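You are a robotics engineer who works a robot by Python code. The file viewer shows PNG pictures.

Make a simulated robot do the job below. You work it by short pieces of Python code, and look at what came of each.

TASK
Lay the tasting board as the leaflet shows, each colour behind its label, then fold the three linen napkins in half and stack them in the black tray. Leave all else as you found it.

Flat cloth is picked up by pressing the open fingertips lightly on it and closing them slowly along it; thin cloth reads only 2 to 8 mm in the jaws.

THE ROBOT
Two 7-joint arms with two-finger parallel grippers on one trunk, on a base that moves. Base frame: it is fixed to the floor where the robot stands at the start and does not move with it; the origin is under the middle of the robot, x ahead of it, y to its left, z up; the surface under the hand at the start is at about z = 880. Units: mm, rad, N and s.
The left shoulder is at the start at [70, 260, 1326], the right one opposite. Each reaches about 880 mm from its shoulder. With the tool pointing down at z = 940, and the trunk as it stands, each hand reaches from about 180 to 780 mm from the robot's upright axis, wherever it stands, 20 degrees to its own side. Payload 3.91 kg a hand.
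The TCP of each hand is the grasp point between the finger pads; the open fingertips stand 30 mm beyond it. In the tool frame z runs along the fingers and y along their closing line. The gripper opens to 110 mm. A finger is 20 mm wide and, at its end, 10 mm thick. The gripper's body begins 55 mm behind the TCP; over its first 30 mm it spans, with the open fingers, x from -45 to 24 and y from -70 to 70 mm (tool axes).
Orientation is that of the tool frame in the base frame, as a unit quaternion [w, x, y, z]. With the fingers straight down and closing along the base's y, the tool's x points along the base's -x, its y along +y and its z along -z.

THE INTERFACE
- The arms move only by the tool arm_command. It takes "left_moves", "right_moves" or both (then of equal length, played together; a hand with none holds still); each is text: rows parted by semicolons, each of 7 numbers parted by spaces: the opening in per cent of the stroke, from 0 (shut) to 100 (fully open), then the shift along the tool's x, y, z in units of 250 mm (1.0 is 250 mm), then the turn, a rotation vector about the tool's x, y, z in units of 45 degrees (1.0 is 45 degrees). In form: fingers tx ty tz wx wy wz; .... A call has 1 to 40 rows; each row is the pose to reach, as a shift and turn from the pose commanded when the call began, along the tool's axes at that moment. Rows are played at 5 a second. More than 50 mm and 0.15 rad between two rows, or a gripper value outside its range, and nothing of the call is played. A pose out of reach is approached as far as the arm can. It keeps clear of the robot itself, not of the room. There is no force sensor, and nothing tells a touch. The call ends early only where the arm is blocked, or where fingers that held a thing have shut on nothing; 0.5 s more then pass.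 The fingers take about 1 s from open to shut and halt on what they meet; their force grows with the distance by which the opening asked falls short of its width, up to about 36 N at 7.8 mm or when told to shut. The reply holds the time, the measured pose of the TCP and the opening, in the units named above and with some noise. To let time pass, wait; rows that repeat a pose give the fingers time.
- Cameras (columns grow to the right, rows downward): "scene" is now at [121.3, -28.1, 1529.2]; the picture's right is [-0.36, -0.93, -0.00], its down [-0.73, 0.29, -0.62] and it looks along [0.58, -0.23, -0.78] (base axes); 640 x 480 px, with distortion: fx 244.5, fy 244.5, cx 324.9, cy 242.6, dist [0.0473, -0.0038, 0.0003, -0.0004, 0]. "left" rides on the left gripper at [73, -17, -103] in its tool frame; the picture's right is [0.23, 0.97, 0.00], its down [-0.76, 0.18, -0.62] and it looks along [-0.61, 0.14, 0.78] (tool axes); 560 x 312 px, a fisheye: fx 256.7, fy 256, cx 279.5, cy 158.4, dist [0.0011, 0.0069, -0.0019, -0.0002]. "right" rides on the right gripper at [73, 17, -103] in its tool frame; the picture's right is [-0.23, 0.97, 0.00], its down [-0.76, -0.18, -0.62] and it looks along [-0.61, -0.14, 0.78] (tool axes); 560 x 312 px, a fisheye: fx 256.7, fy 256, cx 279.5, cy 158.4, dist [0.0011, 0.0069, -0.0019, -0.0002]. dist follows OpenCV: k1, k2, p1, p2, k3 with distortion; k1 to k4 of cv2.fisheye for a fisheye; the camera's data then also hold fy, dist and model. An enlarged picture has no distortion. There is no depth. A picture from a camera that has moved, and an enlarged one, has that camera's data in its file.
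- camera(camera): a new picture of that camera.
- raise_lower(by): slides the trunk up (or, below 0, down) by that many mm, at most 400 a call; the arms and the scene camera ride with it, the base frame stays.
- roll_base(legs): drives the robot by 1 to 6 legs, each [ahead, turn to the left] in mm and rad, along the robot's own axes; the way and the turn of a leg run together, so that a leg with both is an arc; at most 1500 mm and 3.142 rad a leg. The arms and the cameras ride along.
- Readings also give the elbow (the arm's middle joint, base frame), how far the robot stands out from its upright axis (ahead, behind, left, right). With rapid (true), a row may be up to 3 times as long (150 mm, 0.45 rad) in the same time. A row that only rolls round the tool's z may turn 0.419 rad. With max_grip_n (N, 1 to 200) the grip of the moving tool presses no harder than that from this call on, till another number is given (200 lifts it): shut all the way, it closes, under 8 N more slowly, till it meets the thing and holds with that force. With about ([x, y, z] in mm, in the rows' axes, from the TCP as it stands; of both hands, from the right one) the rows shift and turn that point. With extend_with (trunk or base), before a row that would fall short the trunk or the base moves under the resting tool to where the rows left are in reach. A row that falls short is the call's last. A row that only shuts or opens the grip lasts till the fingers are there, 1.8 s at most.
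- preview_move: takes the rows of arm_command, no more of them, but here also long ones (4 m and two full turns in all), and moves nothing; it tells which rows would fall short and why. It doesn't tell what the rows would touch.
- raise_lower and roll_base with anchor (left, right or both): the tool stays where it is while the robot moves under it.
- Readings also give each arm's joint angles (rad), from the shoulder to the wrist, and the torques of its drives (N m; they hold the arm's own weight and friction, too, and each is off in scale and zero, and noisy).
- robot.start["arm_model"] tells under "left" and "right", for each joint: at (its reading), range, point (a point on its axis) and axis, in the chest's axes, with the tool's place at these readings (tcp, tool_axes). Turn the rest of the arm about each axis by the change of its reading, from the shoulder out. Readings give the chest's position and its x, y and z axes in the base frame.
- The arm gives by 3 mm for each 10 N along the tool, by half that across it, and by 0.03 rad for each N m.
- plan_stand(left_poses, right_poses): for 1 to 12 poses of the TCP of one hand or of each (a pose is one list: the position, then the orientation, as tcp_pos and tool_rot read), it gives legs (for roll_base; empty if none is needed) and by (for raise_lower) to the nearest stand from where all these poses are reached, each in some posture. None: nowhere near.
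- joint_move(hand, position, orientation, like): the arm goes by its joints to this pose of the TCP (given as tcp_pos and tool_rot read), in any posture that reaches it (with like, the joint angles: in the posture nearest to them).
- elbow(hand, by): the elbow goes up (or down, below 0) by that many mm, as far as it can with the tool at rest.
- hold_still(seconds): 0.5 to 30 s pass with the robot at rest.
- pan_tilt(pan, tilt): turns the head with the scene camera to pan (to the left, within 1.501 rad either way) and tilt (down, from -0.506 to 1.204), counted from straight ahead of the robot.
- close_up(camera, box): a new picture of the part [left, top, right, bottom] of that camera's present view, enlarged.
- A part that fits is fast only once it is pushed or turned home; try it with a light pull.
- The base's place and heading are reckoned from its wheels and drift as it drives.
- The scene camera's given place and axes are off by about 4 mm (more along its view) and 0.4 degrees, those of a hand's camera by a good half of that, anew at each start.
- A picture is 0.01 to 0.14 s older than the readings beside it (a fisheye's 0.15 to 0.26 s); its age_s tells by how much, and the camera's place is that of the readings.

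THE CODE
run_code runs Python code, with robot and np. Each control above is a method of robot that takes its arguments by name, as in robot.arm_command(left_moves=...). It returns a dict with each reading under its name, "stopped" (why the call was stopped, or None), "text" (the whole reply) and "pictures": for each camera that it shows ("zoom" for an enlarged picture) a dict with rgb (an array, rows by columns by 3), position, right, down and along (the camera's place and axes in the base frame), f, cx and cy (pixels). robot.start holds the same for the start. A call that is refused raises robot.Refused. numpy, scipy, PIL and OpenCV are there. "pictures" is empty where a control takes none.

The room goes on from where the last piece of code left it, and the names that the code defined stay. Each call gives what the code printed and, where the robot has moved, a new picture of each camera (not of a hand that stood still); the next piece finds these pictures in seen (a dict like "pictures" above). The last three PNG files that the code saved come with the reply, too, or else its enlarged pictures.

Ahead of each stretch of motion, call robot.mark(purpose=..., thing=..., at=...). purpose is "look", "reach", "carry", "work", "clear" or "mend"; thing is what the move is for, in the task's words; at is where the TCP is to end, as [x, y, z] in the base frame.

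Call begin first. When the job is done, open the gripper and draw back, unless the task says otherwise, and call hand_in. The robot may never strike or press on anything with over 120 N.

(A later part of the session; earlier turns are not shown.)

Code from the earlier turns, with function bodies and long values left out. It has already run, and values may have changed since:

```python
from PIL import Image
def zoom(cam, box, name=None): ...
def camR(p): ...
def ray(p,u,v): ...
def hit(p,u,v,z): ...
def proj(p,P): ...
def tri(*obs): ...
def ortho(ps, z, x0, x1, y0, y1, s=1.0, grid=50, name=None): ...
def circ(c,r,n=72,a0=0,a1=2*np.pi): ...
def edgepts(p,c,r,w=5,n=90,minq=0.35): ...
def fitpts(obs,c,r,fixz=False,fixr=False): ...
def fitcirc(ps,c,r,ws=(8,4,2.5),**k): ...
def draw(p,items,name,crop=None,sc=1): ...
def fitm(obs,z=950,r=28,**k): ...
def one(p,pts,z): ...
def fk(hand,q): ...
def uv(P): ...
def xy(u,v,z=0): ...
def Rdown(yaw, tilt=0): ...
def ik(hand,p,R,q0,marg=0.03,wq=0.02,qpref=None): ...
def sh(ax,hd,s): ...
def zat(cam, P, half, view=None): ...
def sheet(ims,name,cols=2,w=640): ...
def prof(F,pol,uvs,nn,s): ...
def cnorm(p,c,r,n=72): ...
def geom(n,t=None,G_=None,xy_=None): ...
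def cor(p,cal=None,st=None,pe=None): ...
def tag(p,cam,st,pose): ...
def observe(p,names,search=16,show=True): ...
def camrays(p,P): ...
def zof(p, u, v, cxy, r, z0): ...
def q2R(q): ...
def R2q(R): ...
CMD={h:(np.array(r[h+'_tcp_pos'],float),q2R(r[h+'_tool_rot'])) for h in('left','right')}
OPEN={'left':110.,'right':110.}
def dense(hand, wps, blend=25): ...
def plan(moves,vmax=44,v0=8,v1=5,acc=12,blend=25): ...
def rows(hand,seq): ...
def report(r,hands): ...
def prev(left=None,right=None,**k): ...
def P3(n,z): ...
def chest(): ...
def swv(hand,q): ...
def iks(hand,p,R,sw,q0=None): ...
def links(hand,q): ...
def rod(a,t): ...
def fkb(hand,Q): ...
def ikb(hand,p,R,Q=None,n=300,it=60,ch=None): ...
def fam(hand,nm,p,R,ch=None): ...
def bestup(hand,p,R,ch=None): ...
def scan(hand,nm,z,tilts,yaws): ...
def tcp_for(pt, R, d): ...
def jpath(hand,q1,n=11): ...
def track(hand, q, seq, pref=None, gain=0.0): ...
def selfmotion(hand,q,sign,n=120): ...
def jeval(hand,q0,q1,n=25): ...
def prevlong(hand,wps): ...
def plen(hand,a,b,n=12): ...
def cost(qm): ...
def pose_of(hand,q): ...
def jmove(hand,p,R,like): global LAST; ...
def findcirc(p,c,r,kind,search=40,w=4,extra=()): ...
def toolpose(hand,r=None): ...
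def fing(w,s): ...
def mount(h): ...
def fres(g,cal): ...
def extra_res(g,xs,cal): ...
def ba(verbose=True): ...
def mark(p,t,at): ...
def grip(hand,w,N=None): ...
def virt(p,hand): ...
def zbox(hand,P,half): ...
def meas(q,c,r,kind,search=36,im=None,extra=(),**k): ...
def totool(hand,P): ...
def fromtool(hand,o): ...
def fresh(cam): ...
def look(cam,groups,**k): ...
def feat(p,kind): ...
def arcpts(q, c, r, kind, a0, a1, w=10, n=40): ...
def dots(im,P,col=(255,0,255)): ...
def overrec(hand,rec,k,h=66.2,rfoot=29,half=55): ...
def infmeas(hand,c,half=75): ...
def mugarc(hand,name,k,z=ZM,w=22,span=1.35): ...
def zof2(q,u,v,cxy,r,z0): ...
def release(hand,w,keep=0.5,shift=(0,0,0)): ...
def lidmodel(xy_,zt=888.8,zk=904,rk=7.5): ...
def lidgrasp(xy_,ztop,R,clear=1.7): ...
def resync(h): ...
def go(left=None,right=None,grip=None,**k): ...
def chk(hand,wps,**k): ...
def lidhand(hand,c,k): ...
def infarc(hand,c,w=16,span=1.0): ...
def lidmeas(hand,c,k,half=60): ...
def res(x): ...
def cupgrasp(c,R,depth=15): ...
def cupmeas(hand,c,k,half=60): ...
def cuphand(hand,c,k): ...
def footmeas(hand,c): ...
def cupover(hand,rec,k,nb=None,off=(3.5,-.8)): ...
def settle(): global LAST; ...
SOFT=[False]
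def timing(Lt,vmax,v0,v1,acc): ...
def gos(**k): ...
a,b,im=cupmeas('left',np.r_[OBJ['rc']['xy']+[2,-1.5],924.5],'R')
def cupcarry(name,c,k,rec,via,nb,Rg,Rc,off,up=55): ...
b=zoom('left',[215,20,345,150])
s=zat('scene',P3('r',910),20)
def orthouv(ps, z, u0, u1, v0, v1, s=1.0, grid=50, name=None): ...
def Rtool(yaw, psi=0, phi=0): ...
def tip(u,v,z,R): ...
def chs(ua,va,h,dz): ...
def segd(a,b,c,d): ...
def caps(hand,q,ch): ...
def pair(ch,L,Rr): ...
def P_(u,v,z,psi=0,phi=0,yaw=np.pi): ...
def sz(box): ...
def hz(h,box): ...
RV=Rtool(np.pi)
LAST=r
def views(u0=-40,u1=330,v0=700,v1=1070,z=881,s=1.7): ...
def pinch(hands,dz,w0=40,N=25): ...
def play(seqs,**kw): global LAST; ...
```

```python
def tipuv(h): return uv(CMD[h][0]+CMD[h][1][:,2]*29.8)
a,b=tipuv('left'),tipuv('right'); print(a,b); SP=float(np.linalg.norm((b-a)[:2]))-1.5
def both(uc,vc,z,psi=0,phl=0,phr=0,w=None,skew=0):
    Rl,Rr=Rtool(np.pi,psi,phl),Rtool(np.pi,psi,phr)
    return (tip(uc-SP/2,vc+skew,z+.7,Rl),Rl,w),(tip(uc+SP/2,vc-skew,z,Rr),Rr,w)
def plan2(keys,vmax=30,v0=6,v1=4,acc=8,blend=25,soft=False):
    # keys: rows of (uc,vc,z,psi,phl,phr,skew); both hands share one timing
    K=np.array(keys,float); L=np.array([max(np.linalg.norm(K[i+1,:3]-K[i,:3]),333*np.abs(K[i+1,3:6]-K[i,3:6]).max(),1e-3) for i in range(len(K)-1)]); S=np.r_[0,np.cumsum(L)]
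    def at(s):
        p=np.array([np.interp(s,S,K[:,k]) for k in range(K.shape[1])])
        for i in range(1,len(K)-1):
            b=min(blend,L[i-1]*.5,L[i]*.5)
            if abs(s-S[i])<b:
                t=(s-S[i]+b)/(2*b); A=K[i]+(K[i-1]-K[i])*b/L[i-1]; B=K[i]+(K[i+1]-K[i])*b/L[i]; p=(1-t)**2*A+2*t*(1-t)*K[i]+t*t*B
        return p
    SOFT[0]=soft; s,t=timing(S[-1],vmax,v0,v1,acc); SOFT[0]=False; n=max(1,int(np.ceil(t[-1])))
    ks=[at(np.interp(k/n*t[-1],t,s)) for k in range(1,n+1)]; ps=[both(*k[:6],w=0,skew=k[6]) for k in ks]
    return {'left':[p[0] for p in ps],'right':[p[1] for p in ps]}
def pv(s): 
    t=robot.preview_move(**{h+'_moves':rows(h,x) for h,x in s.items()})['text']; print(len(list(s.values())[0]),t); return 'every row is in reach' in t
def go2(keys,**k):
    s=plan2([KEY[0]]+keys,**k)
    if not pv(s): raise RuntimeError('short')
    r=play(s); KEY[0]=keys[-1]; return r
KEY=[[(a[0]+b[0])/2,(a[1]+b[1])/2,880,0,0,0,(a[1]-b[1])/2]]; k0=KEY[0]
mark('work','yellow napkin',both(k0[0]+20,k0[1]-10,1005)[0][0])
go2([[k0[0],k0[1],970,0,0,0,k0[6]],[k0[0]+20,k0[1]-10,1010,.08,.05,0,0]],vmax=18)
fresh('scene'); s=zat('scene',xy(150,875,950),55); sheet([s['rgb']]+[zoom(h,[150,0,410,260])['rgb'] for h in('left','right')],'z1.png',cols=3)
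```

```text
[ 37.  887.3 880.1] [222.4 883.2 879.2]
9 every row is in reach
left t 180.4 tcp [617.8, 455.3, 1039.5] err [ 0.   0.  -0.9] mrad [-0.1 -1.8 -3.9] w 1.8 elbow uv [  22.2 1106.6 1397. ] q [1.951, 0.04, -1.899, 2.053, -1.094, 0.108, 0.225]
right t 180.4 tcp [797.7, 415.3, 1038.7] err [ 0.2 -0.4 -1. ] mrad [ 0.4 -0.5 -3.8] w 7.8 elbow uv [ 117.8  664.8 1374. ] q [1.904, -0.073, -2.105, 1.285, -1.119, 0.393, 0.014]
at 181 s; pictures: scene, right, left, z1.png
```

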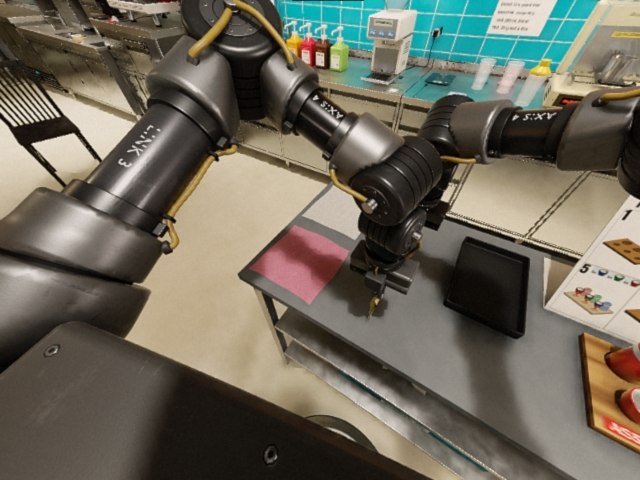

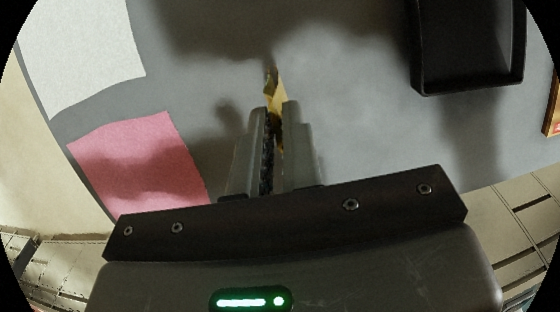

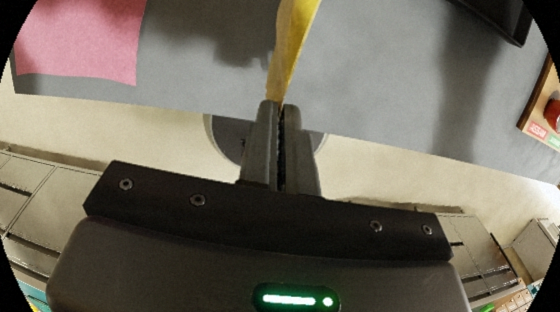

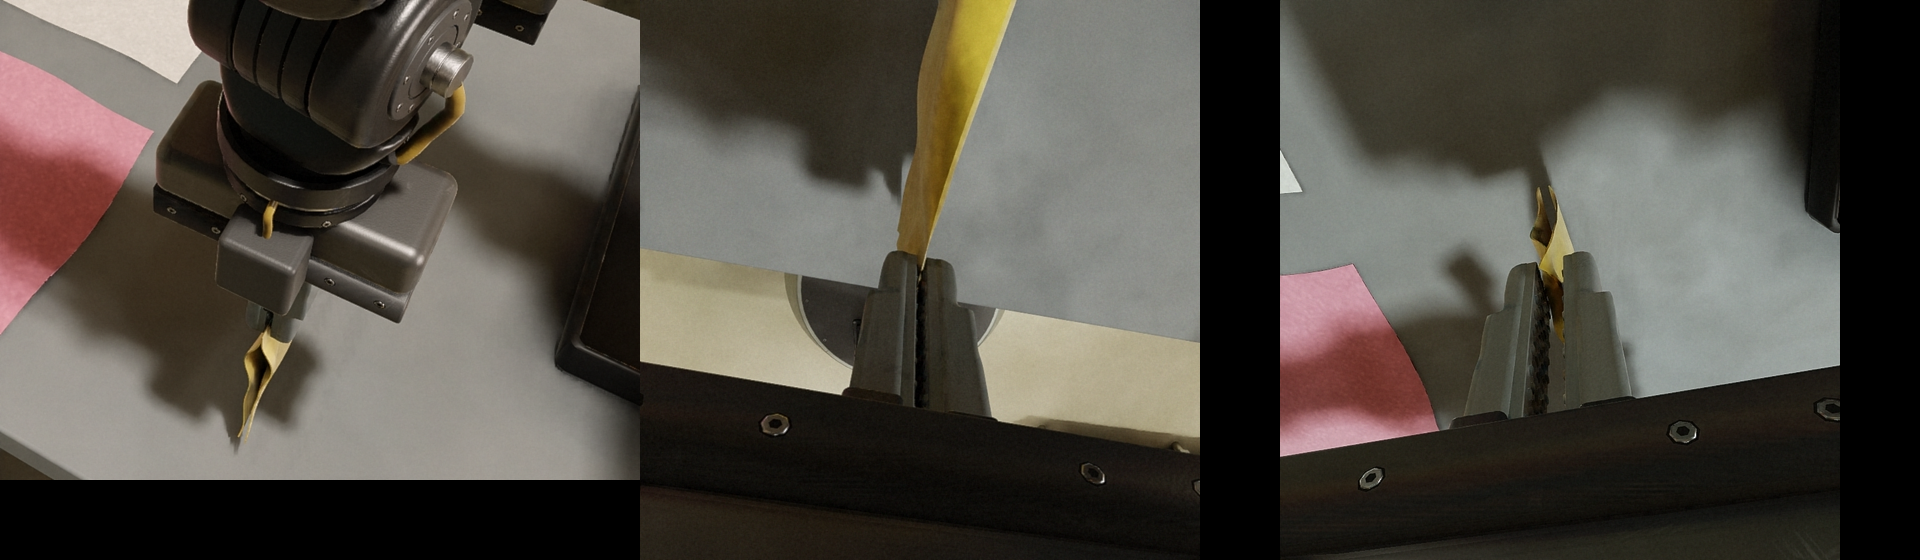

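```python
K1=[[290,740,1022,.25,.4,.15,0],[326,600,1020,.3,.72,.3,0],[326,586,1000,.3,.72,.3,0]]
def laykeys(zf,v0=586,v1=690): return [[326,v0+7,zf+96,.3,.7,.28,0],[326,v0+40,zf+72,.3,.58,.22,0],[326,v1-29,zf+43,.3,.45,.14,0],[326,v1-8,zf+21,.3,.36,.08,0],[326,v1,zf+12,.3,.33,.05,0]]
pv(plan2([KEY[0]]+K1+laykeys(885),vmax=30))
mark('carry','yellow napkin',both(*K1[-1][:6])[0][0])
go2(K1,vmax=30,soft=True)
fresh('scene'); s=zat('scene',xy(326,620,930),60); sheet([s['rgb']]+[zoom(h,[130,0,430,260])['rgb'] for h in('left','right')],'z1.png',cols=3)
```

```text
20 every row is in reach
17 every row is in reach
left t 185.0 tcp [728.0, 153.6, 1021.3] err [ 0.4 -0.4 -0.8] mrad [ 6.6 -5.5 -1.4] w 1.8 elbow uv [  43.5  977.2 1263. ] q [1.587, -0.314, -1.824, 1.145, -0.586, -0.01, -0.15]
right t 185.0 tcp [906.2, 105.0, 1026.0] err [ 0.7 -0.7 -1.2] mrad [ 3.  -1.4 -2.1] w 7.8 elbow uv [ 147.9  537.3 1340. ] q [1.829, 0.267, -2.29, 1.051, -1.192, 0.117, -0.618]
at 185 s; pictures: scene, right, left, z1.png
```

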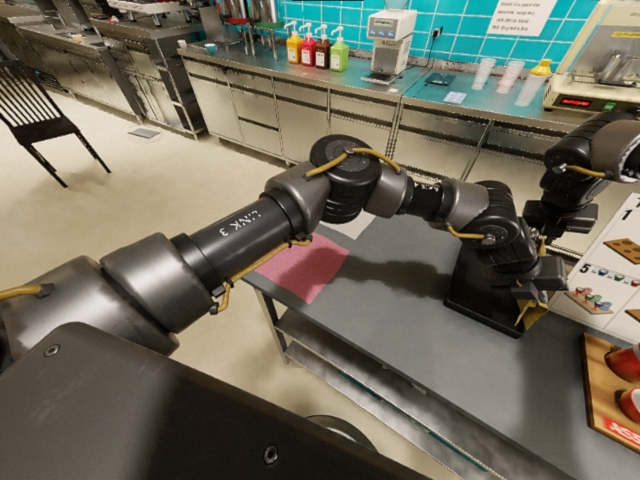

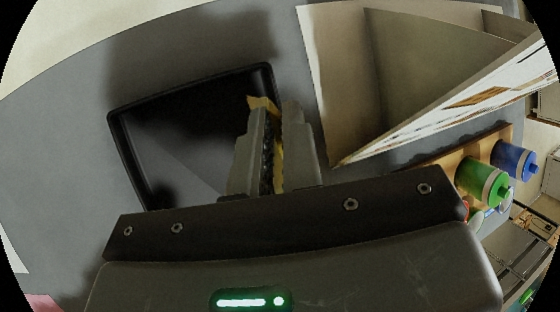

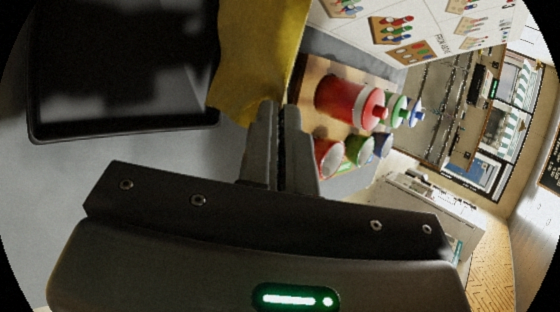

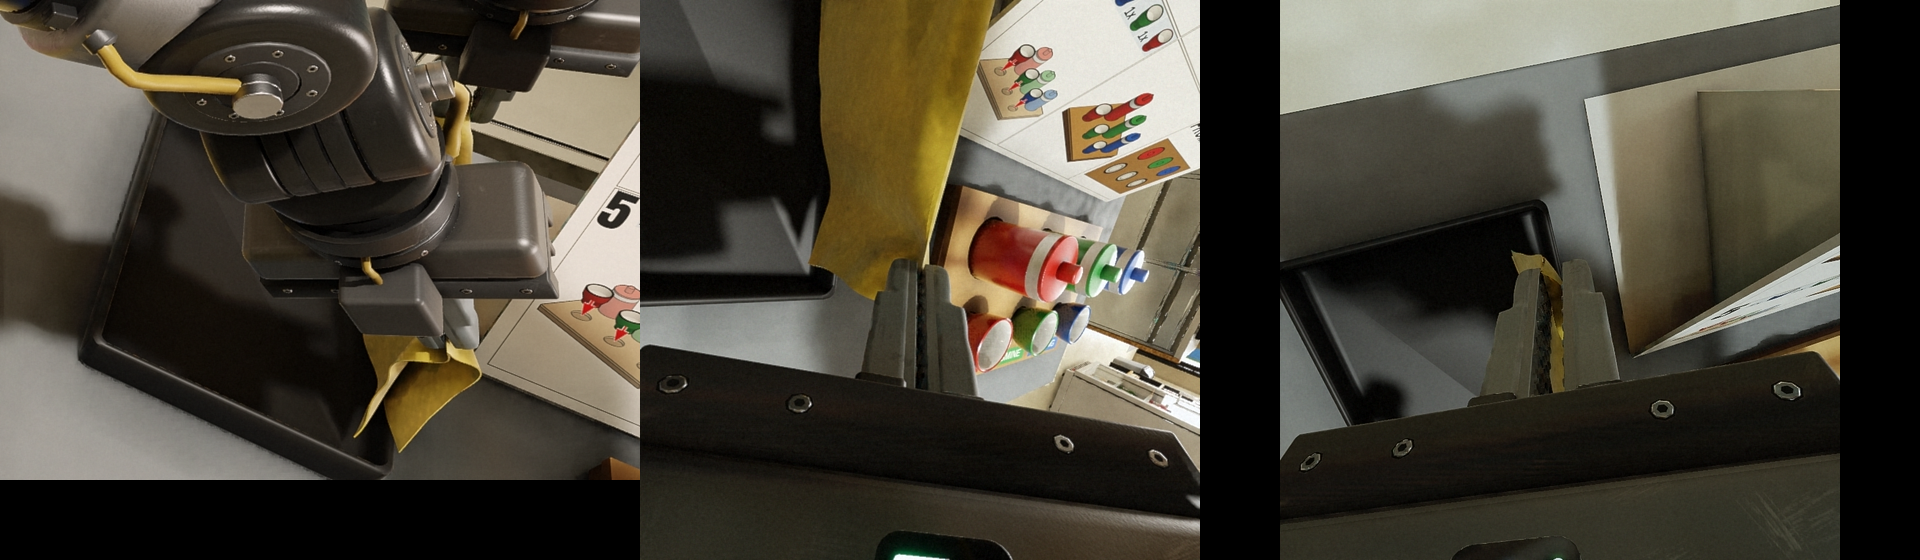

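```python
sc=cor(tag(s,'scene',1,'new')); lz=virt(zoom('left',[130,0,430,260]),'left'); rz=virt(zoom('right',[130,0,430,260]),'right')
A,e=tri((sc,354,437),(lz,170,266)); print('A',uv(A),e)
for z in(900,910,920): print(z,'B',uv(hit(sc,400,453,z)),'far corner',uv(hit(rz,231,252,z)))
rim=lambda z:np.array([xy(u_,v_,z) for u_ in(194,458) for v_ in np.linspace(561,734,25)]+[xy(u_,v_,z) for v_ in(561,734) for u_ in np.linspace(194,458,35)])
s2=cor(tag(zat('scene',xy(225,580,950),25),'scene',1,'new'))
sheet([draw(s2,[rim(906)],None),draw(lz,[rim(906)],None),draw(rz,[rim(906)],None)],'z1.png',cols=3)
```

```text
A [214.2 578.9 901.6] [0.5, 0.5]
900 B [218.6 554.5 900. ] far corner [427.1 593.3 900. ]
910 B [210.7 559.3 910. ] far corner [428.  594.1 910. ]
920 B [202.9 564.1 920. ] far corner [428.9 594.9 920. ]
at 185 s; pictures: z1.png
```

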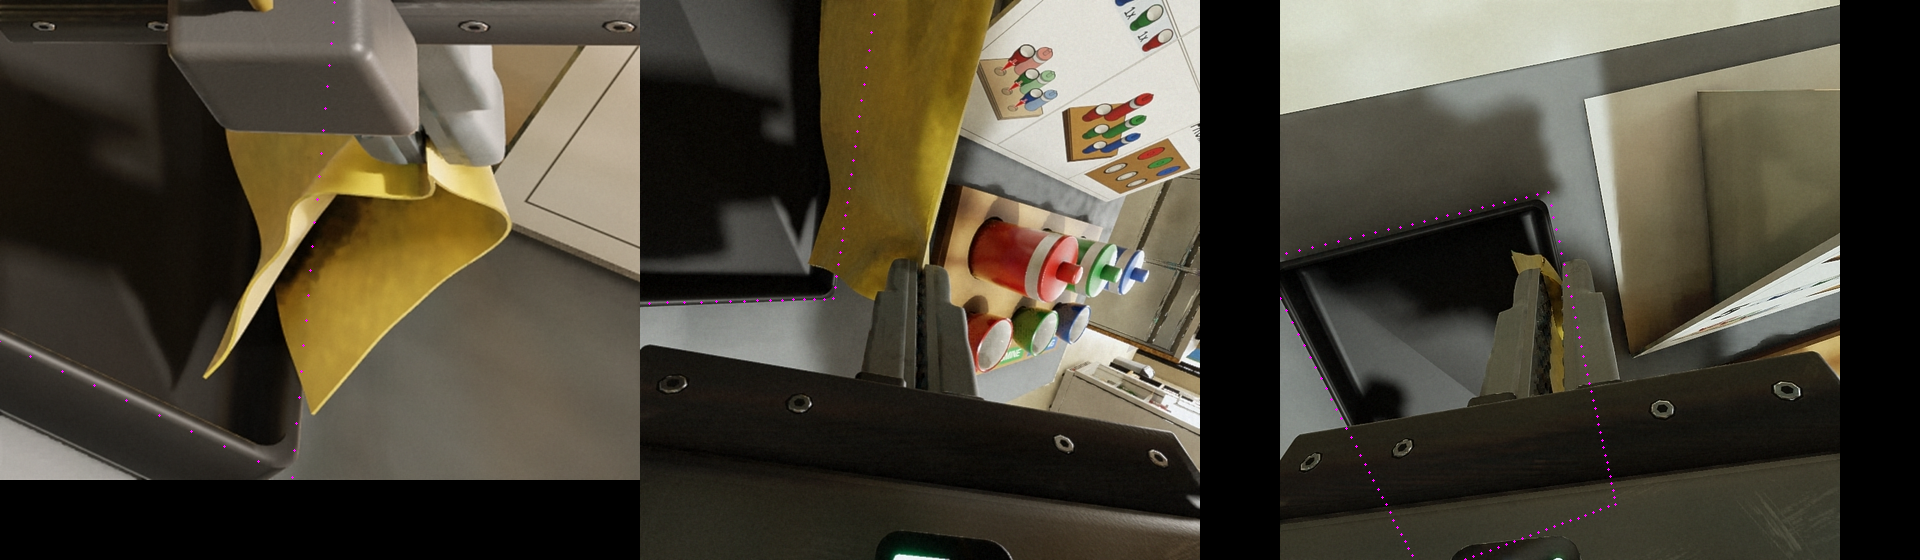

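```python
K2=[[326,600,994,.3,.68,.28,0],[326,629,959,.28,.58,.22,0],[326,663,928,.26,.45,.14,0],[326,684,906,.25,.36,.08,0],[326,692,897,.25,.33,.05,0]]
mark('carry','yellow napkin',both(*K2[-1][:6])[0][0])
go2(K2,vmax=13,v0=5,v1=3,acc=4,blend=12)
def trayviews(name='z1.png',z=887):
    fresh('scene'); s=zat('scene',xy(326,640,900),60); sheet([s['rgb']]+[zoom(h,[130,0,500,260])['rgb'] for h in('left','right')],name,cols=3)
trayviews()
```

```text
14 every row is in reach
left t 188.8 tcp [748.4, 248.5, 925.6] err [-0.6  0.3  0.6] mrad [ 1.7 -3.4  0. ] w 1.8 elbow uv [  42.   969.7 1255. ] q [1.578, -0.34, -2.039, 1.079, -0.771, 0.065, -0.215]
right t 188.8 tcp [927.3, 201.9, 925.4] err [-0.1 -0.4 -0.4] mrad [1.1 0.7 2.6] w 7.8 elbow uv [ 152.6  587.4 1253. ] q [1.581, 0.145, -2.15, 0.768, -1.038, 0.185, -0.634]
at 189 s; pictures: scene, right, left, z1.png
```

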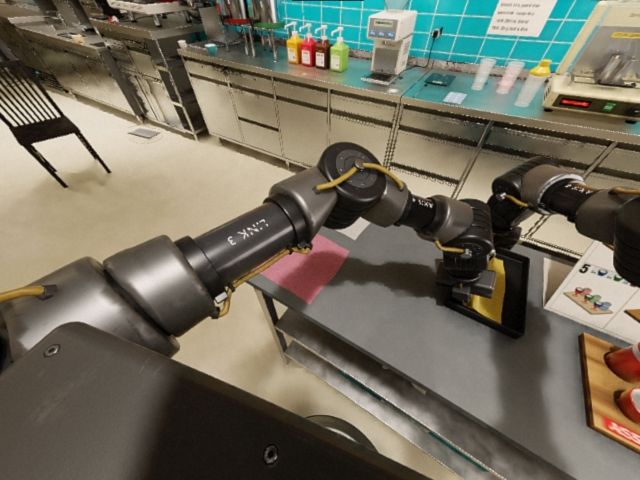

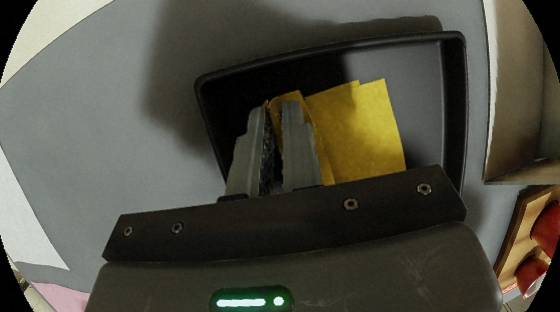

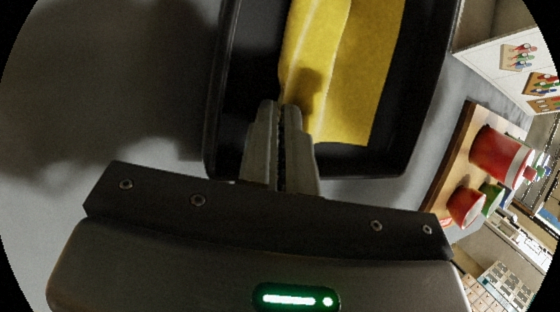

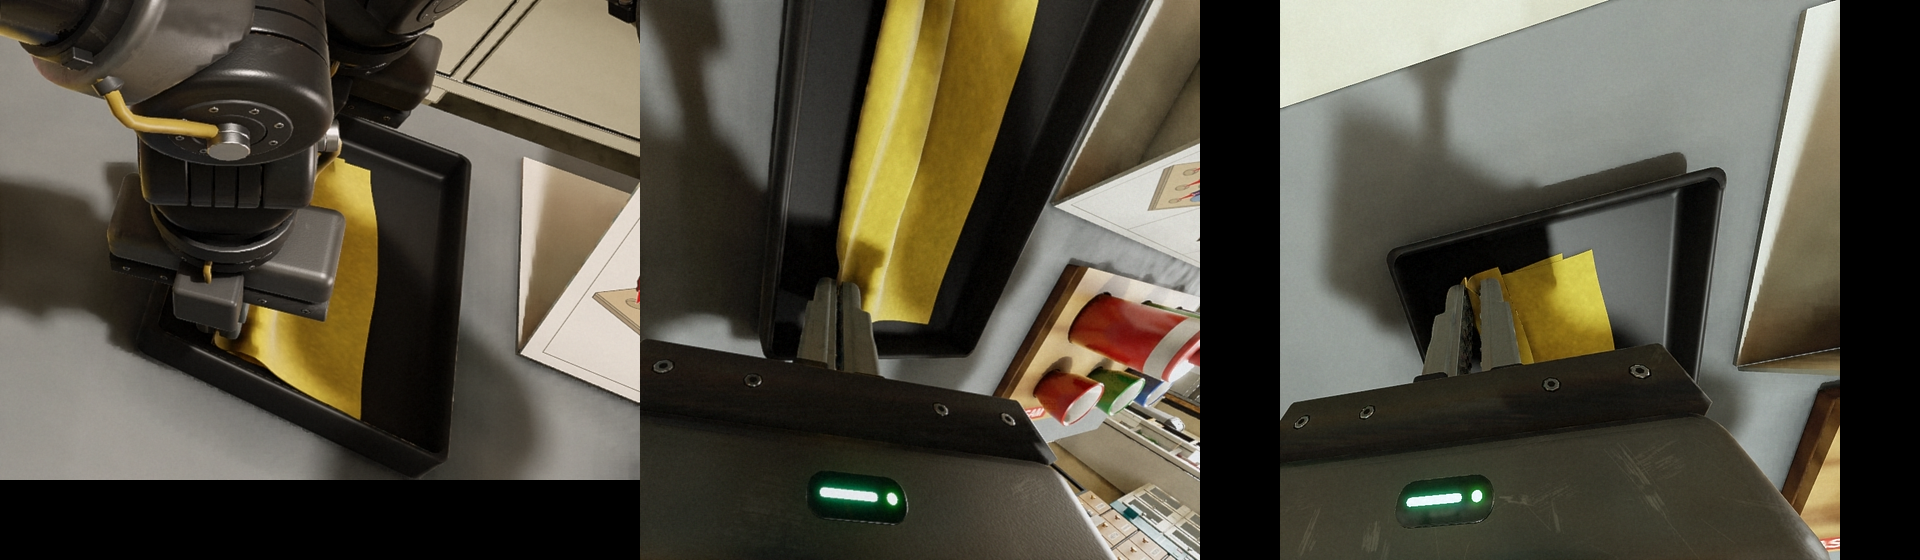

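```python
def trayortho(z=887,name='z1.png',s=2.0,hands=('left','right')):
    out=[]; fresh('scene'); ps=[cor(tag(zat('scene',xy(326,647,890),62),'scene',1,'new'))]; orthouv(ps,z,170,480,530,770,s=s,name='t.png'); out.append(np.array(Image.open('t.png')))
    for h in hands:
        v=virt(fresh(h),h); ps=[v,virt(zoom(h,[160,0,460,220]),h)]; orthouv(ps,z,170,480,530,770,s=s,name='t.png'); out.append(np.array(Image.open('t.png')))
    sheet(out,name,cols=3,w=900)
trayortho()
a=zoom('right',[250,60,400,190]); b=zoom('left',[250,0,420,170]); fresh('scene'); c=zat('scene',xy(225,660,890),25); sheet([a['rgb'],b['rgb'],c['rgb']],'z2.png',cols=3)
```

```text
at 189 s; pictures: t.png, z1.png, z2.png
```

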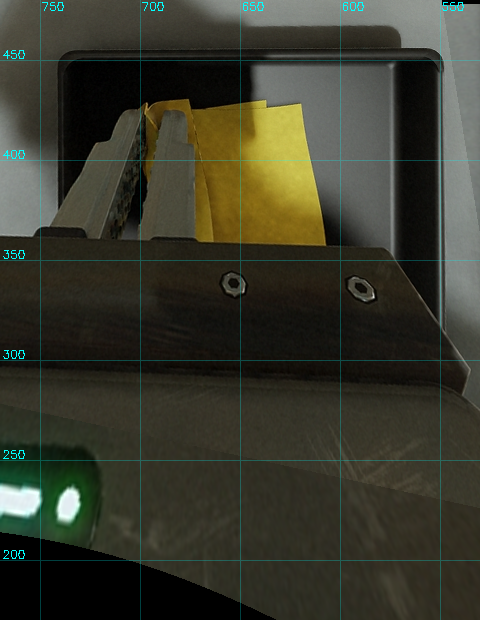

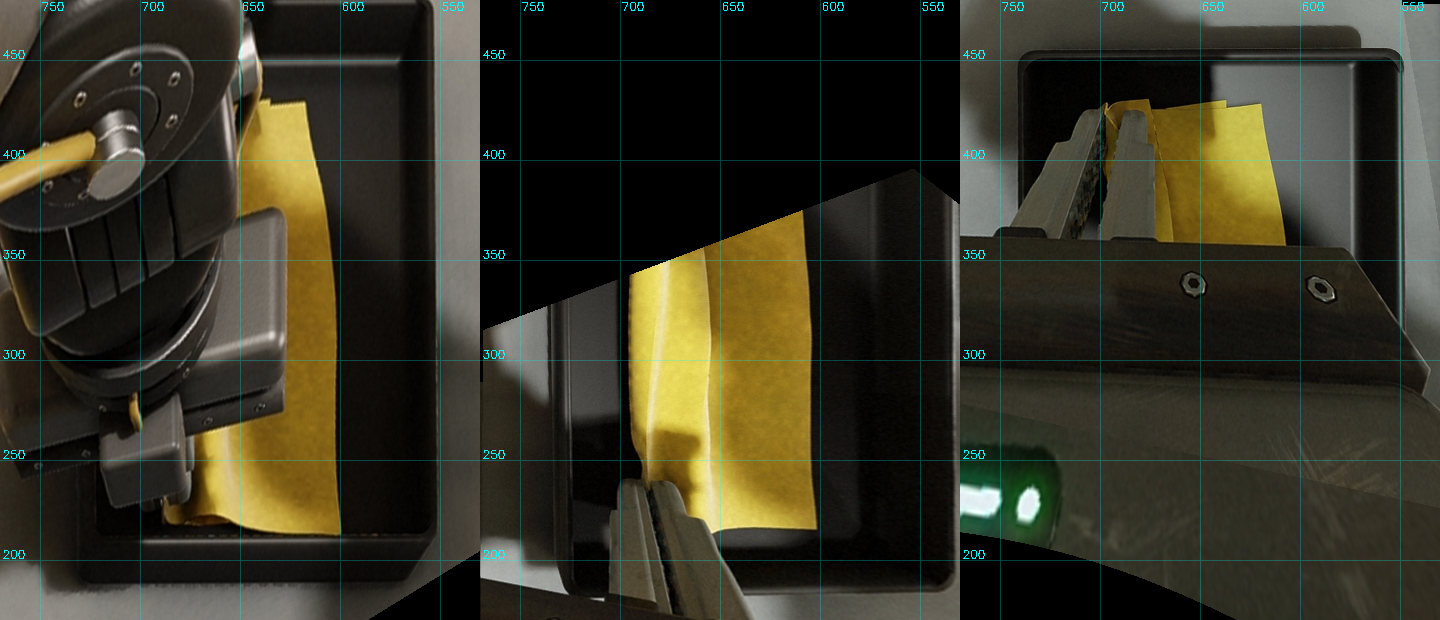

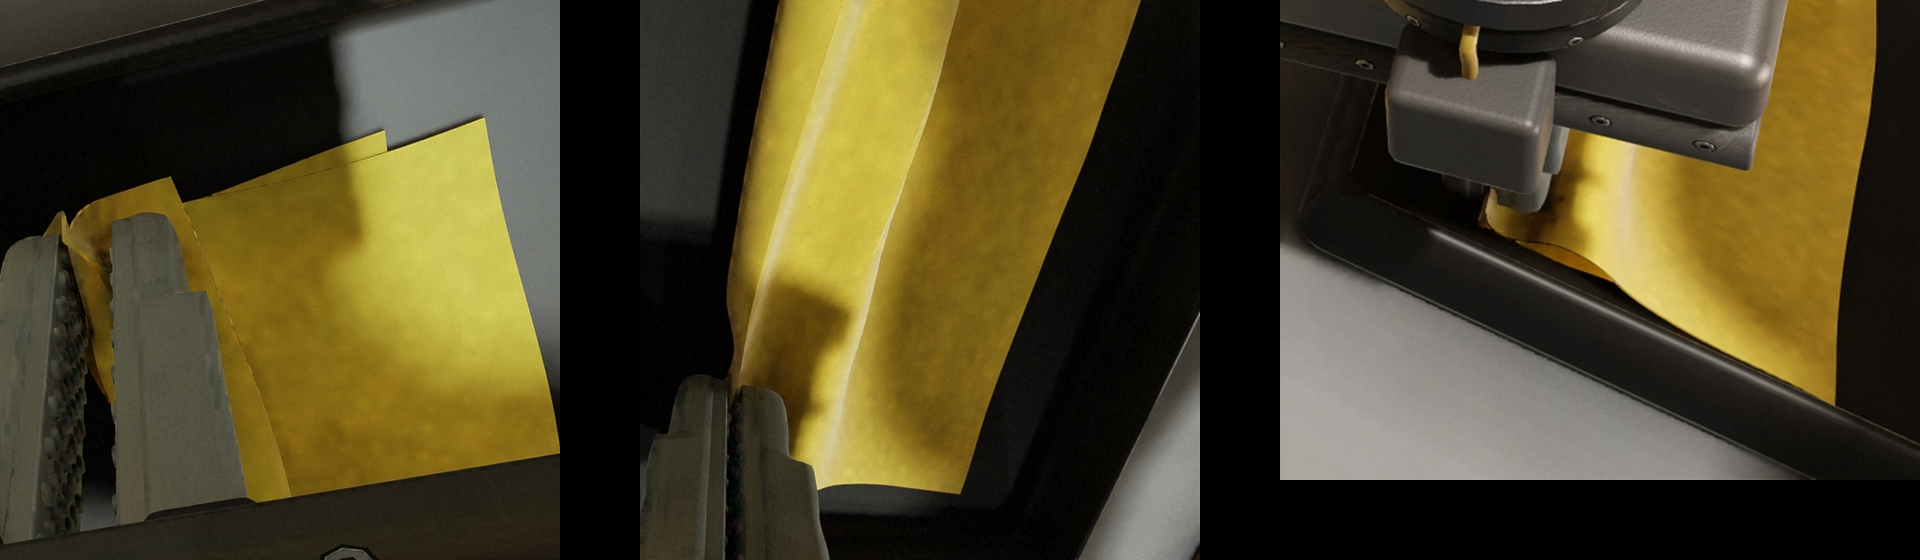

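```python
K3=[[328,672,960,.26,.45,.2,0],[328,620,1012,.27,.66,.45,0],[328,580,1016,.28,.76,.55,0],[328,578,998,.28,.76,.55,0]]
def laykeys(dz=0,uc=328): return [[uc,610,976+dz*.3,.28,.7,.5,0],[uc,640,951+dz*.6,.27,.6,.4,0],[uc,665,926+dz,.26,.48,.28,0],[uc,684,906+dz,.25,.38,.18,0],[uc,695,898+dz,.25,.34,.14,0]]
pv(plan2([KEY[0]]+K3+laykeys(),vmax=30,blend=12))
mark('mend','yellow napkin',both(*K3[-1][:6])[0][0])
go2(K3,vmax=22,blend=15,soft=True)
trayviews()
```

```text
16 every row is in reach
13 every row is in reach
left t 192.3 tcp [728.9, 145.9, 1018.4] err [ 0.2 -0.7 -1.1] mrad [ 1.8 -2.  -2.7] w 1.8 elbow uv [  42.9  975.  1255. ] q [1.567, -0.319, -1.829, 1.108, -0.541, 0.033, -0.164]
right t 192.3 tcp [907.8, 103.2, 1021.1] err [ 0.1 -0.6 -1.3] mrad [ 3.2  0.1 -2.7] w 7.7 elbow uv [ 147.7  605.7 1306. ] q [1.74, 0.084, -2.37, 0.798, -1.358, 0.105, -0.74]
at 192 s; pictures: scene, right, left, z1.png
```

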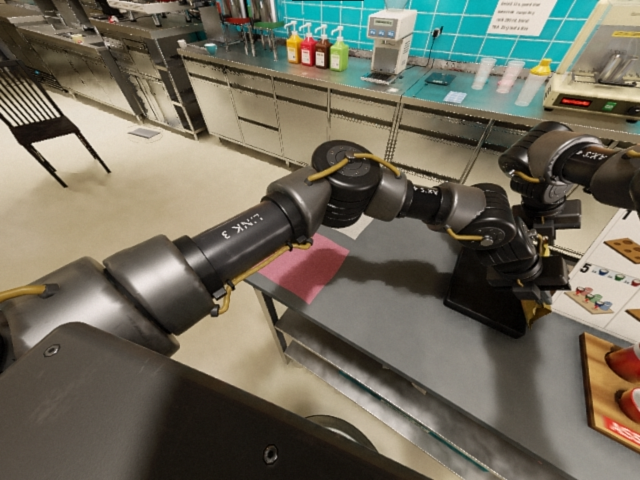

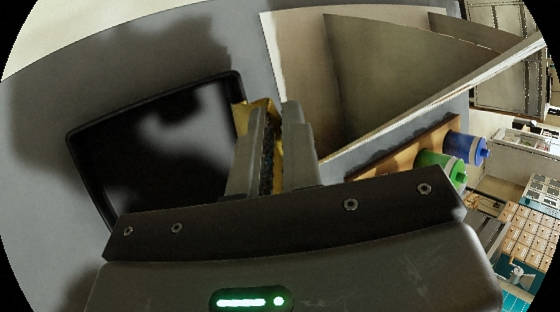

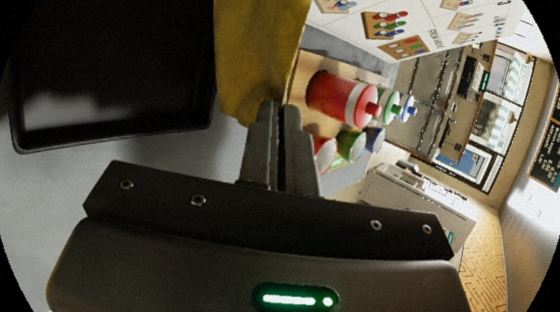

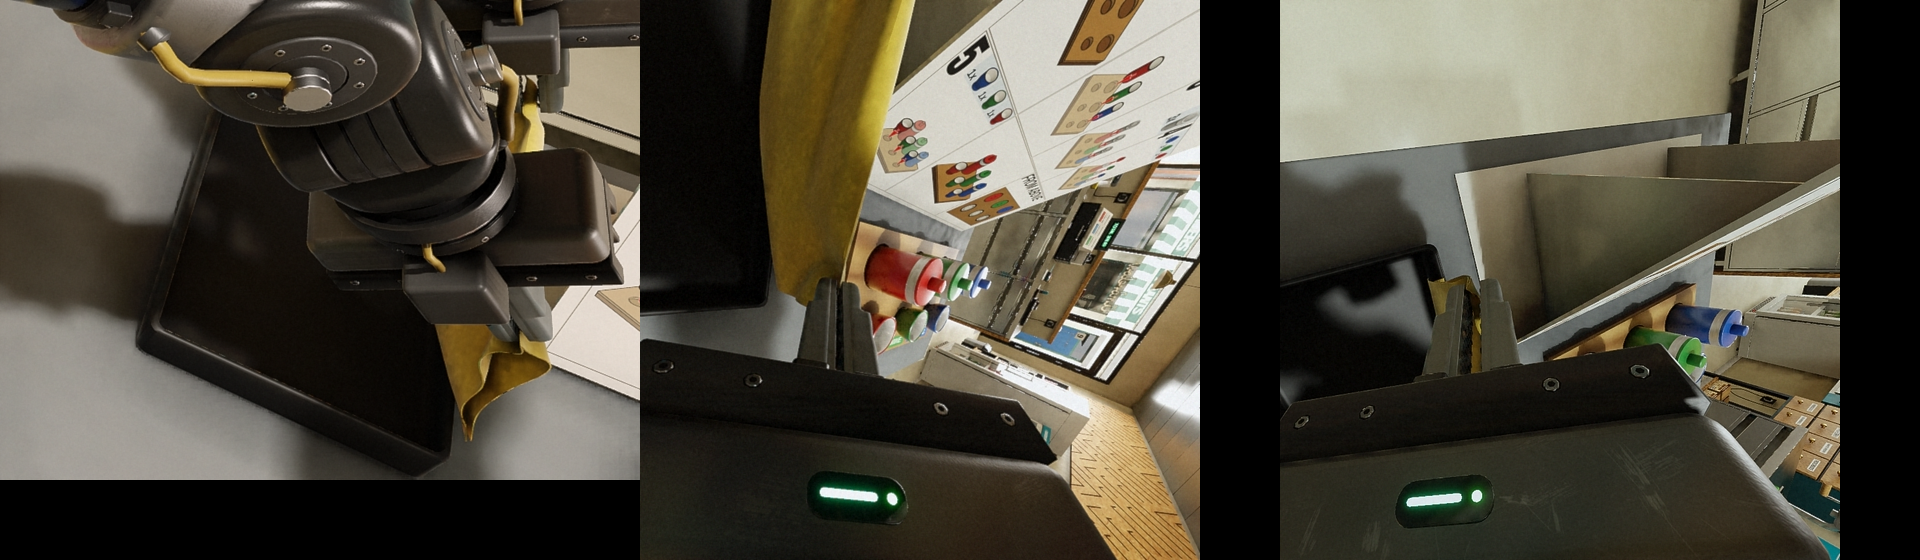

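```python
K2=laykeys()
mark('carry','yellow napkin',both(*K2[-1][:6])[0][0])
go2(K2,vmax=13,v0=5,v1=3,acc=4,blend=12)
trayortho()
a=zoom('right',[250,50,420,190]); b=zoom('left',[250,0,420,170]); fresh('scene'); c=zat('scene',xy(225,660,890),25); sheet([a['rgb'],b['rgb'],c['rgb']],'z2.png',cols=3)
```

```text
15 every row is in reach
left t 195.9 tcp [751.9, 250.5, 925.1] err [ 0.3 -0.5 -0.8] mrad [ 3.7 -1.2 -1.7] w 1.8 elbow uv [  43.1  974.1 1255. ] q [1.587, -0.33, -2.046, 1.086, -0.754, 0.077, -0.211]
right t 195.9 tcp [930.8, 207.0, 925.0] err [ 0.3 -0.4 -1.6] mrad [-1.8  0.9 -1.5] w 7.8 elbow uv [ 144.4  625.5 1242. ] q [1.562, 0.04, -2.203, 0.616, -1.112, 0.213, -0.681]
at 196 s; pictures: scene, right, left, t.png, z1.png, z2.png
```

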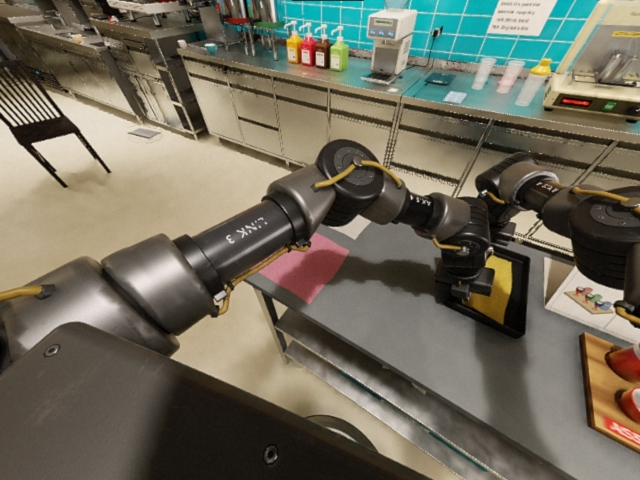

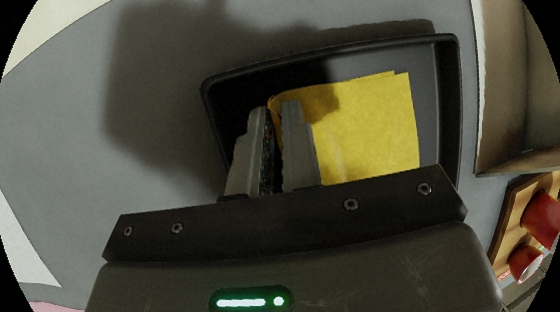

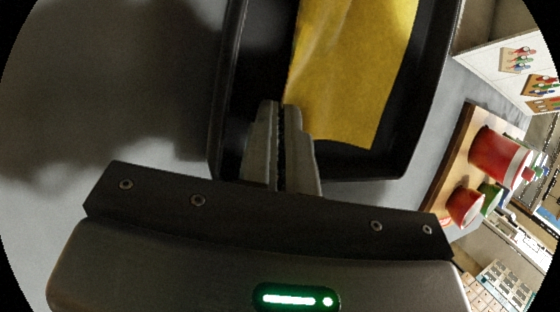

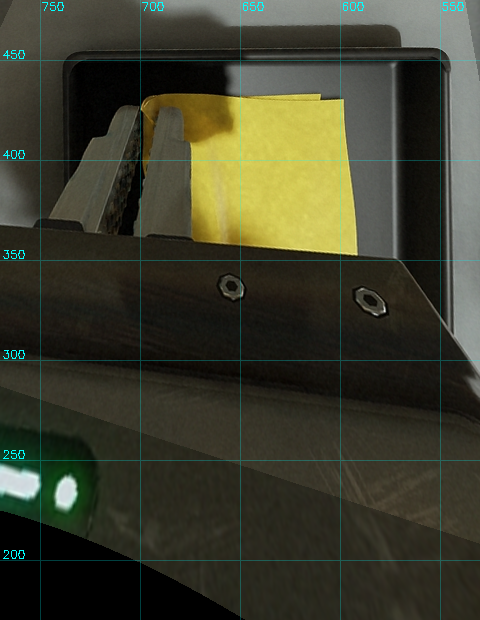

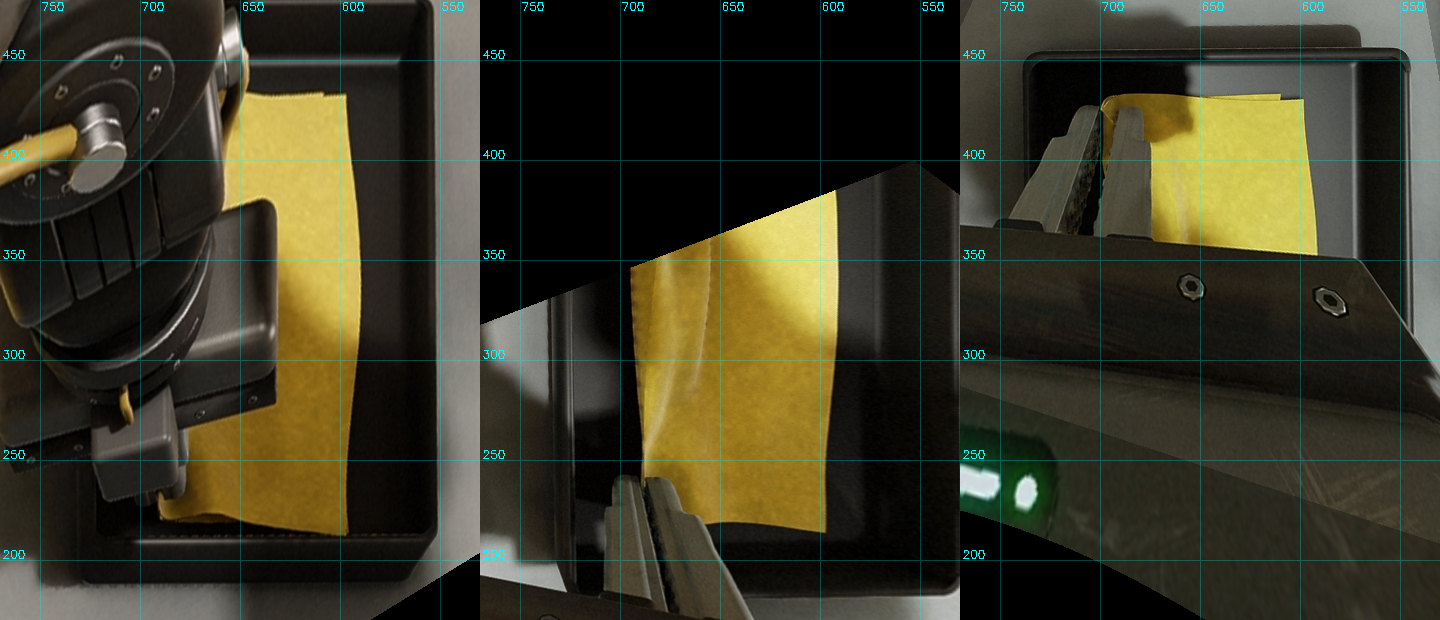

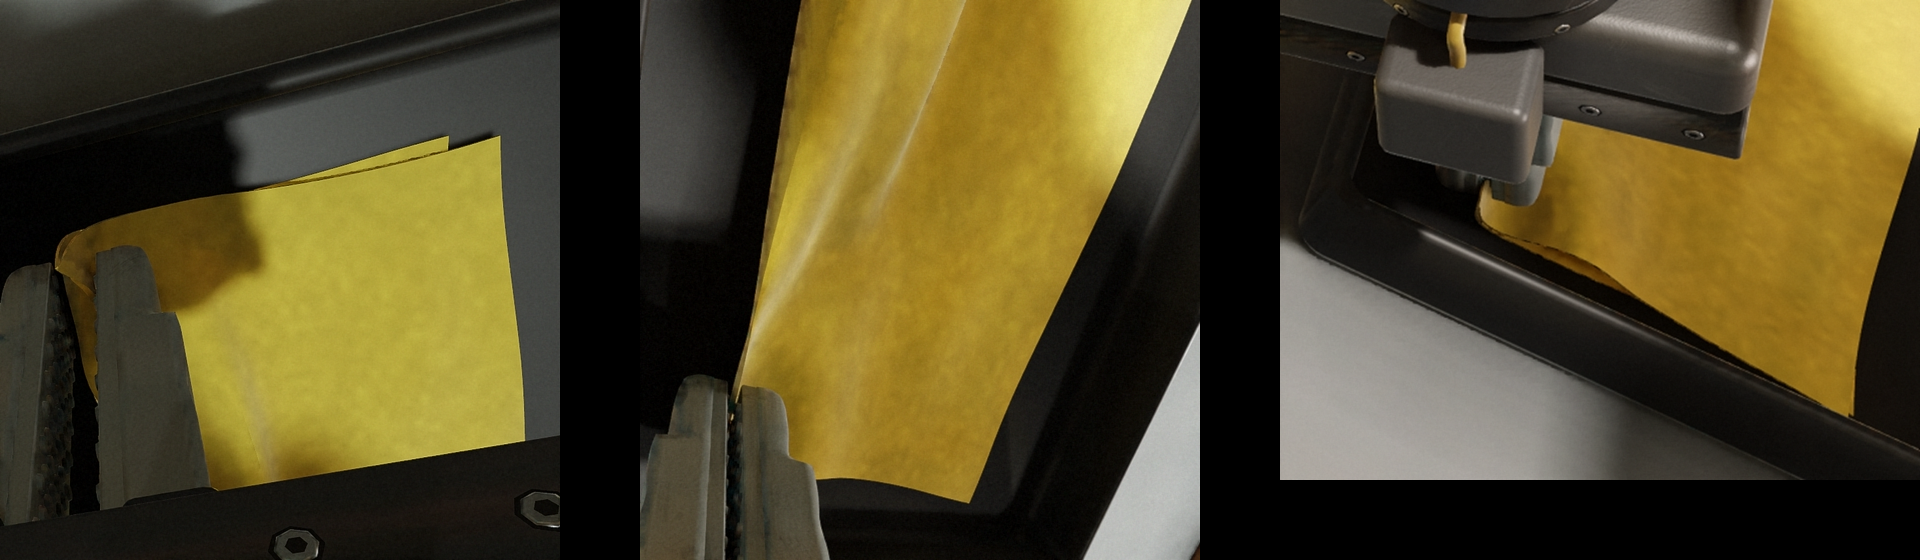

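```python
def letgo(k,w=24):
    k1=list(k); a=both(*k1[:6],w=w)
    play({'left':[a[0]],'right':[a[1]]})
    k2=[k[0],k[1]+8,k[2]+14,k[3],k[4],k[5]]; k3=[k[0]-5,k[1]+25,k[2]+70,k[3]-.05,k[4]-.05,k[5]]
    return k2,k3
k2,k3=letgo(KEY[0]); 
mark('clear','yellow napkin',both(*k3)[0][0])
go(left=[both(*k2,w=24)[0],both(*k3,w=30)[0]],right=[both(*k2,w=24)[1],both(*k3,w=30)[1]],vmax=22,blend=8)
trayortho()
```

```text
left t 196.5 tcp [752.0, 250.3, 925.0] err [ 0.4 -0.7 -0.9] mrad [ 3.8  0.8 -2. ] w 23.8 elbow uv [  42.4  972.9 1255. ] q [1.587, -0.332, -2.047, 1.084, -0.754, 0.079, -0.213]
right t 196.5 tcp [931.0, 206.6, 925.9] err [ 0.5 -0.8 -0.7] mrad [-1.6  0.8 -3.5] w 23.9 elbow uv [ 144.7  624.5 1242. ] q [1.562, 0.04, -2.203, 0.614, -1.112, 0.216, -0.682]
left t 198.0 tcp [752.7, 274.2, 996.7] err [-0.4 -0.7  0. ] mrad [ 4.1 -3.4  3.3] w 28.8 elbow uv [  42.5  991.3 1312. ] q [1.738, -0.278, -1.965, 1.18, -0.885, 0.183, -0.178]
right t 198.0 tcp [932.9, 232.8, 996.6] err [ 0.7  0.2 -0.3] mrad [ 1.6  1.2 -3.1] w 28.8 elbow uv [ 133.9  666.2 1273. ] q [1.649, -0.077, -2.29, 0.456, -1.243, 0.438, -0.752]
at 198 s; pictures: scene, right, left, t.png, z1.png
```

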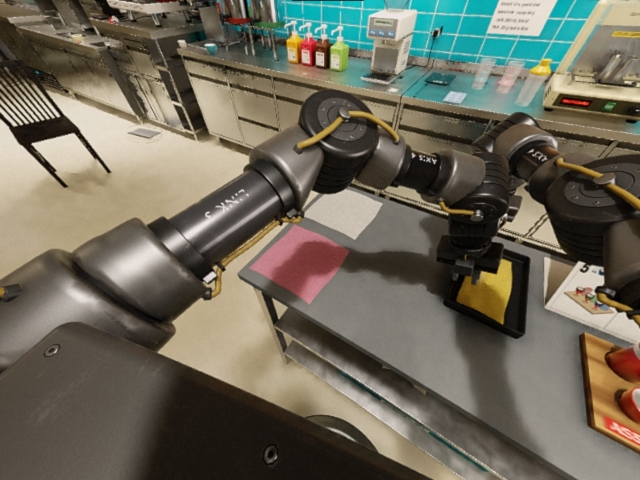

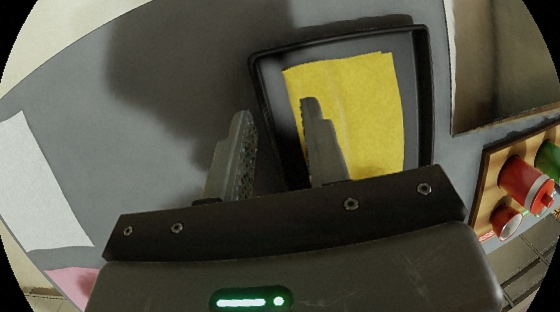

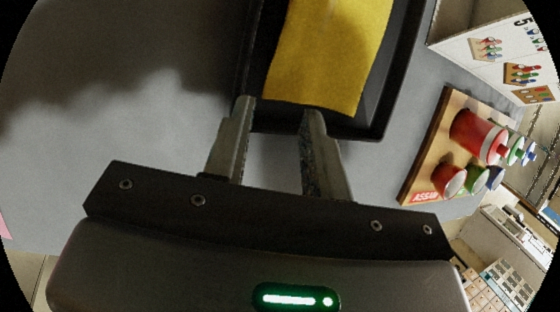

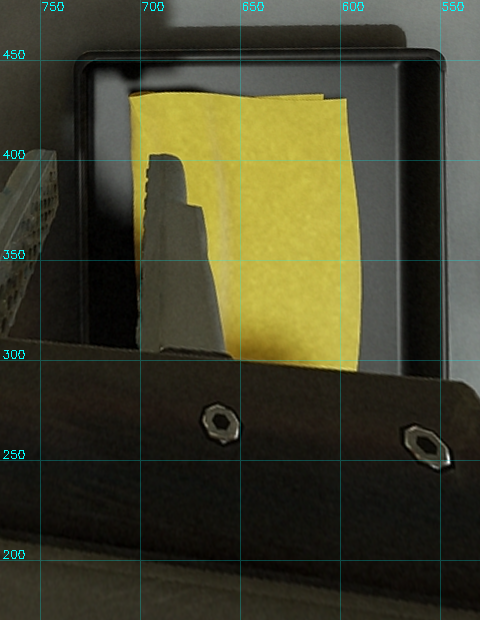

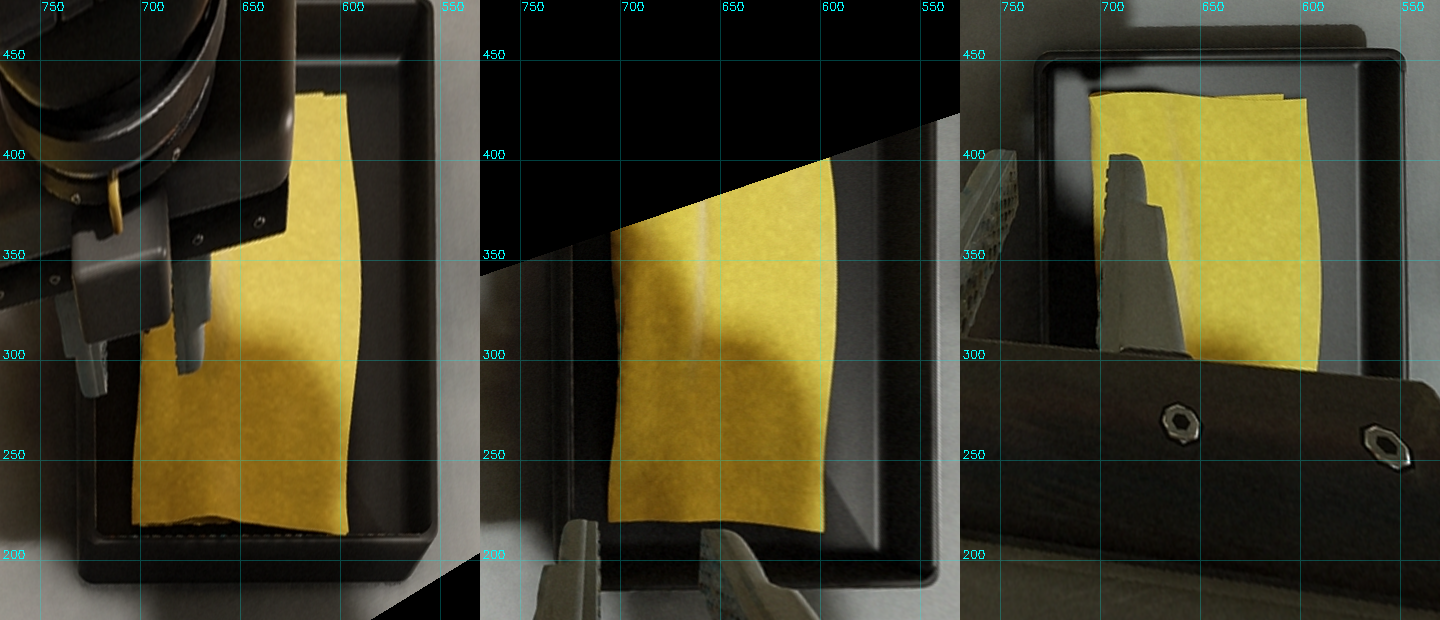

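```python
RD=Rtool(-np.pi/2)
mark('reach','pink napkin',tip(122,1040,880,RD))
go(left=[(tip(190,900,965,Rtool(-2.4,.1,.1)),Rtool(-2.4,.1,.1),70),(tip(122,1040,925,RD),RD,104),(tip(122,1040,880,RD),RD,104)],blend=22,v1=2,acc=7)
fresh('scene'); s=zat('scene',xy(122,1100,880),55); sheet([s['rgb'],fresh('left')['rgb']],'z1.png')
```

```text
left t 202.1 tcp [717.2, 600.7, 912.0] err [ 0.4 -0.5  2.2] mrad [ 0.7 -7.2 -1.1] w 102.1 elbow uv [   7.8 1223.1 1269. ] q [1.618, 0.351, -1.981, 1.719, -1.173, -0.021, 1.152]
at 202 s; pictures: scene, left, z1.png
```

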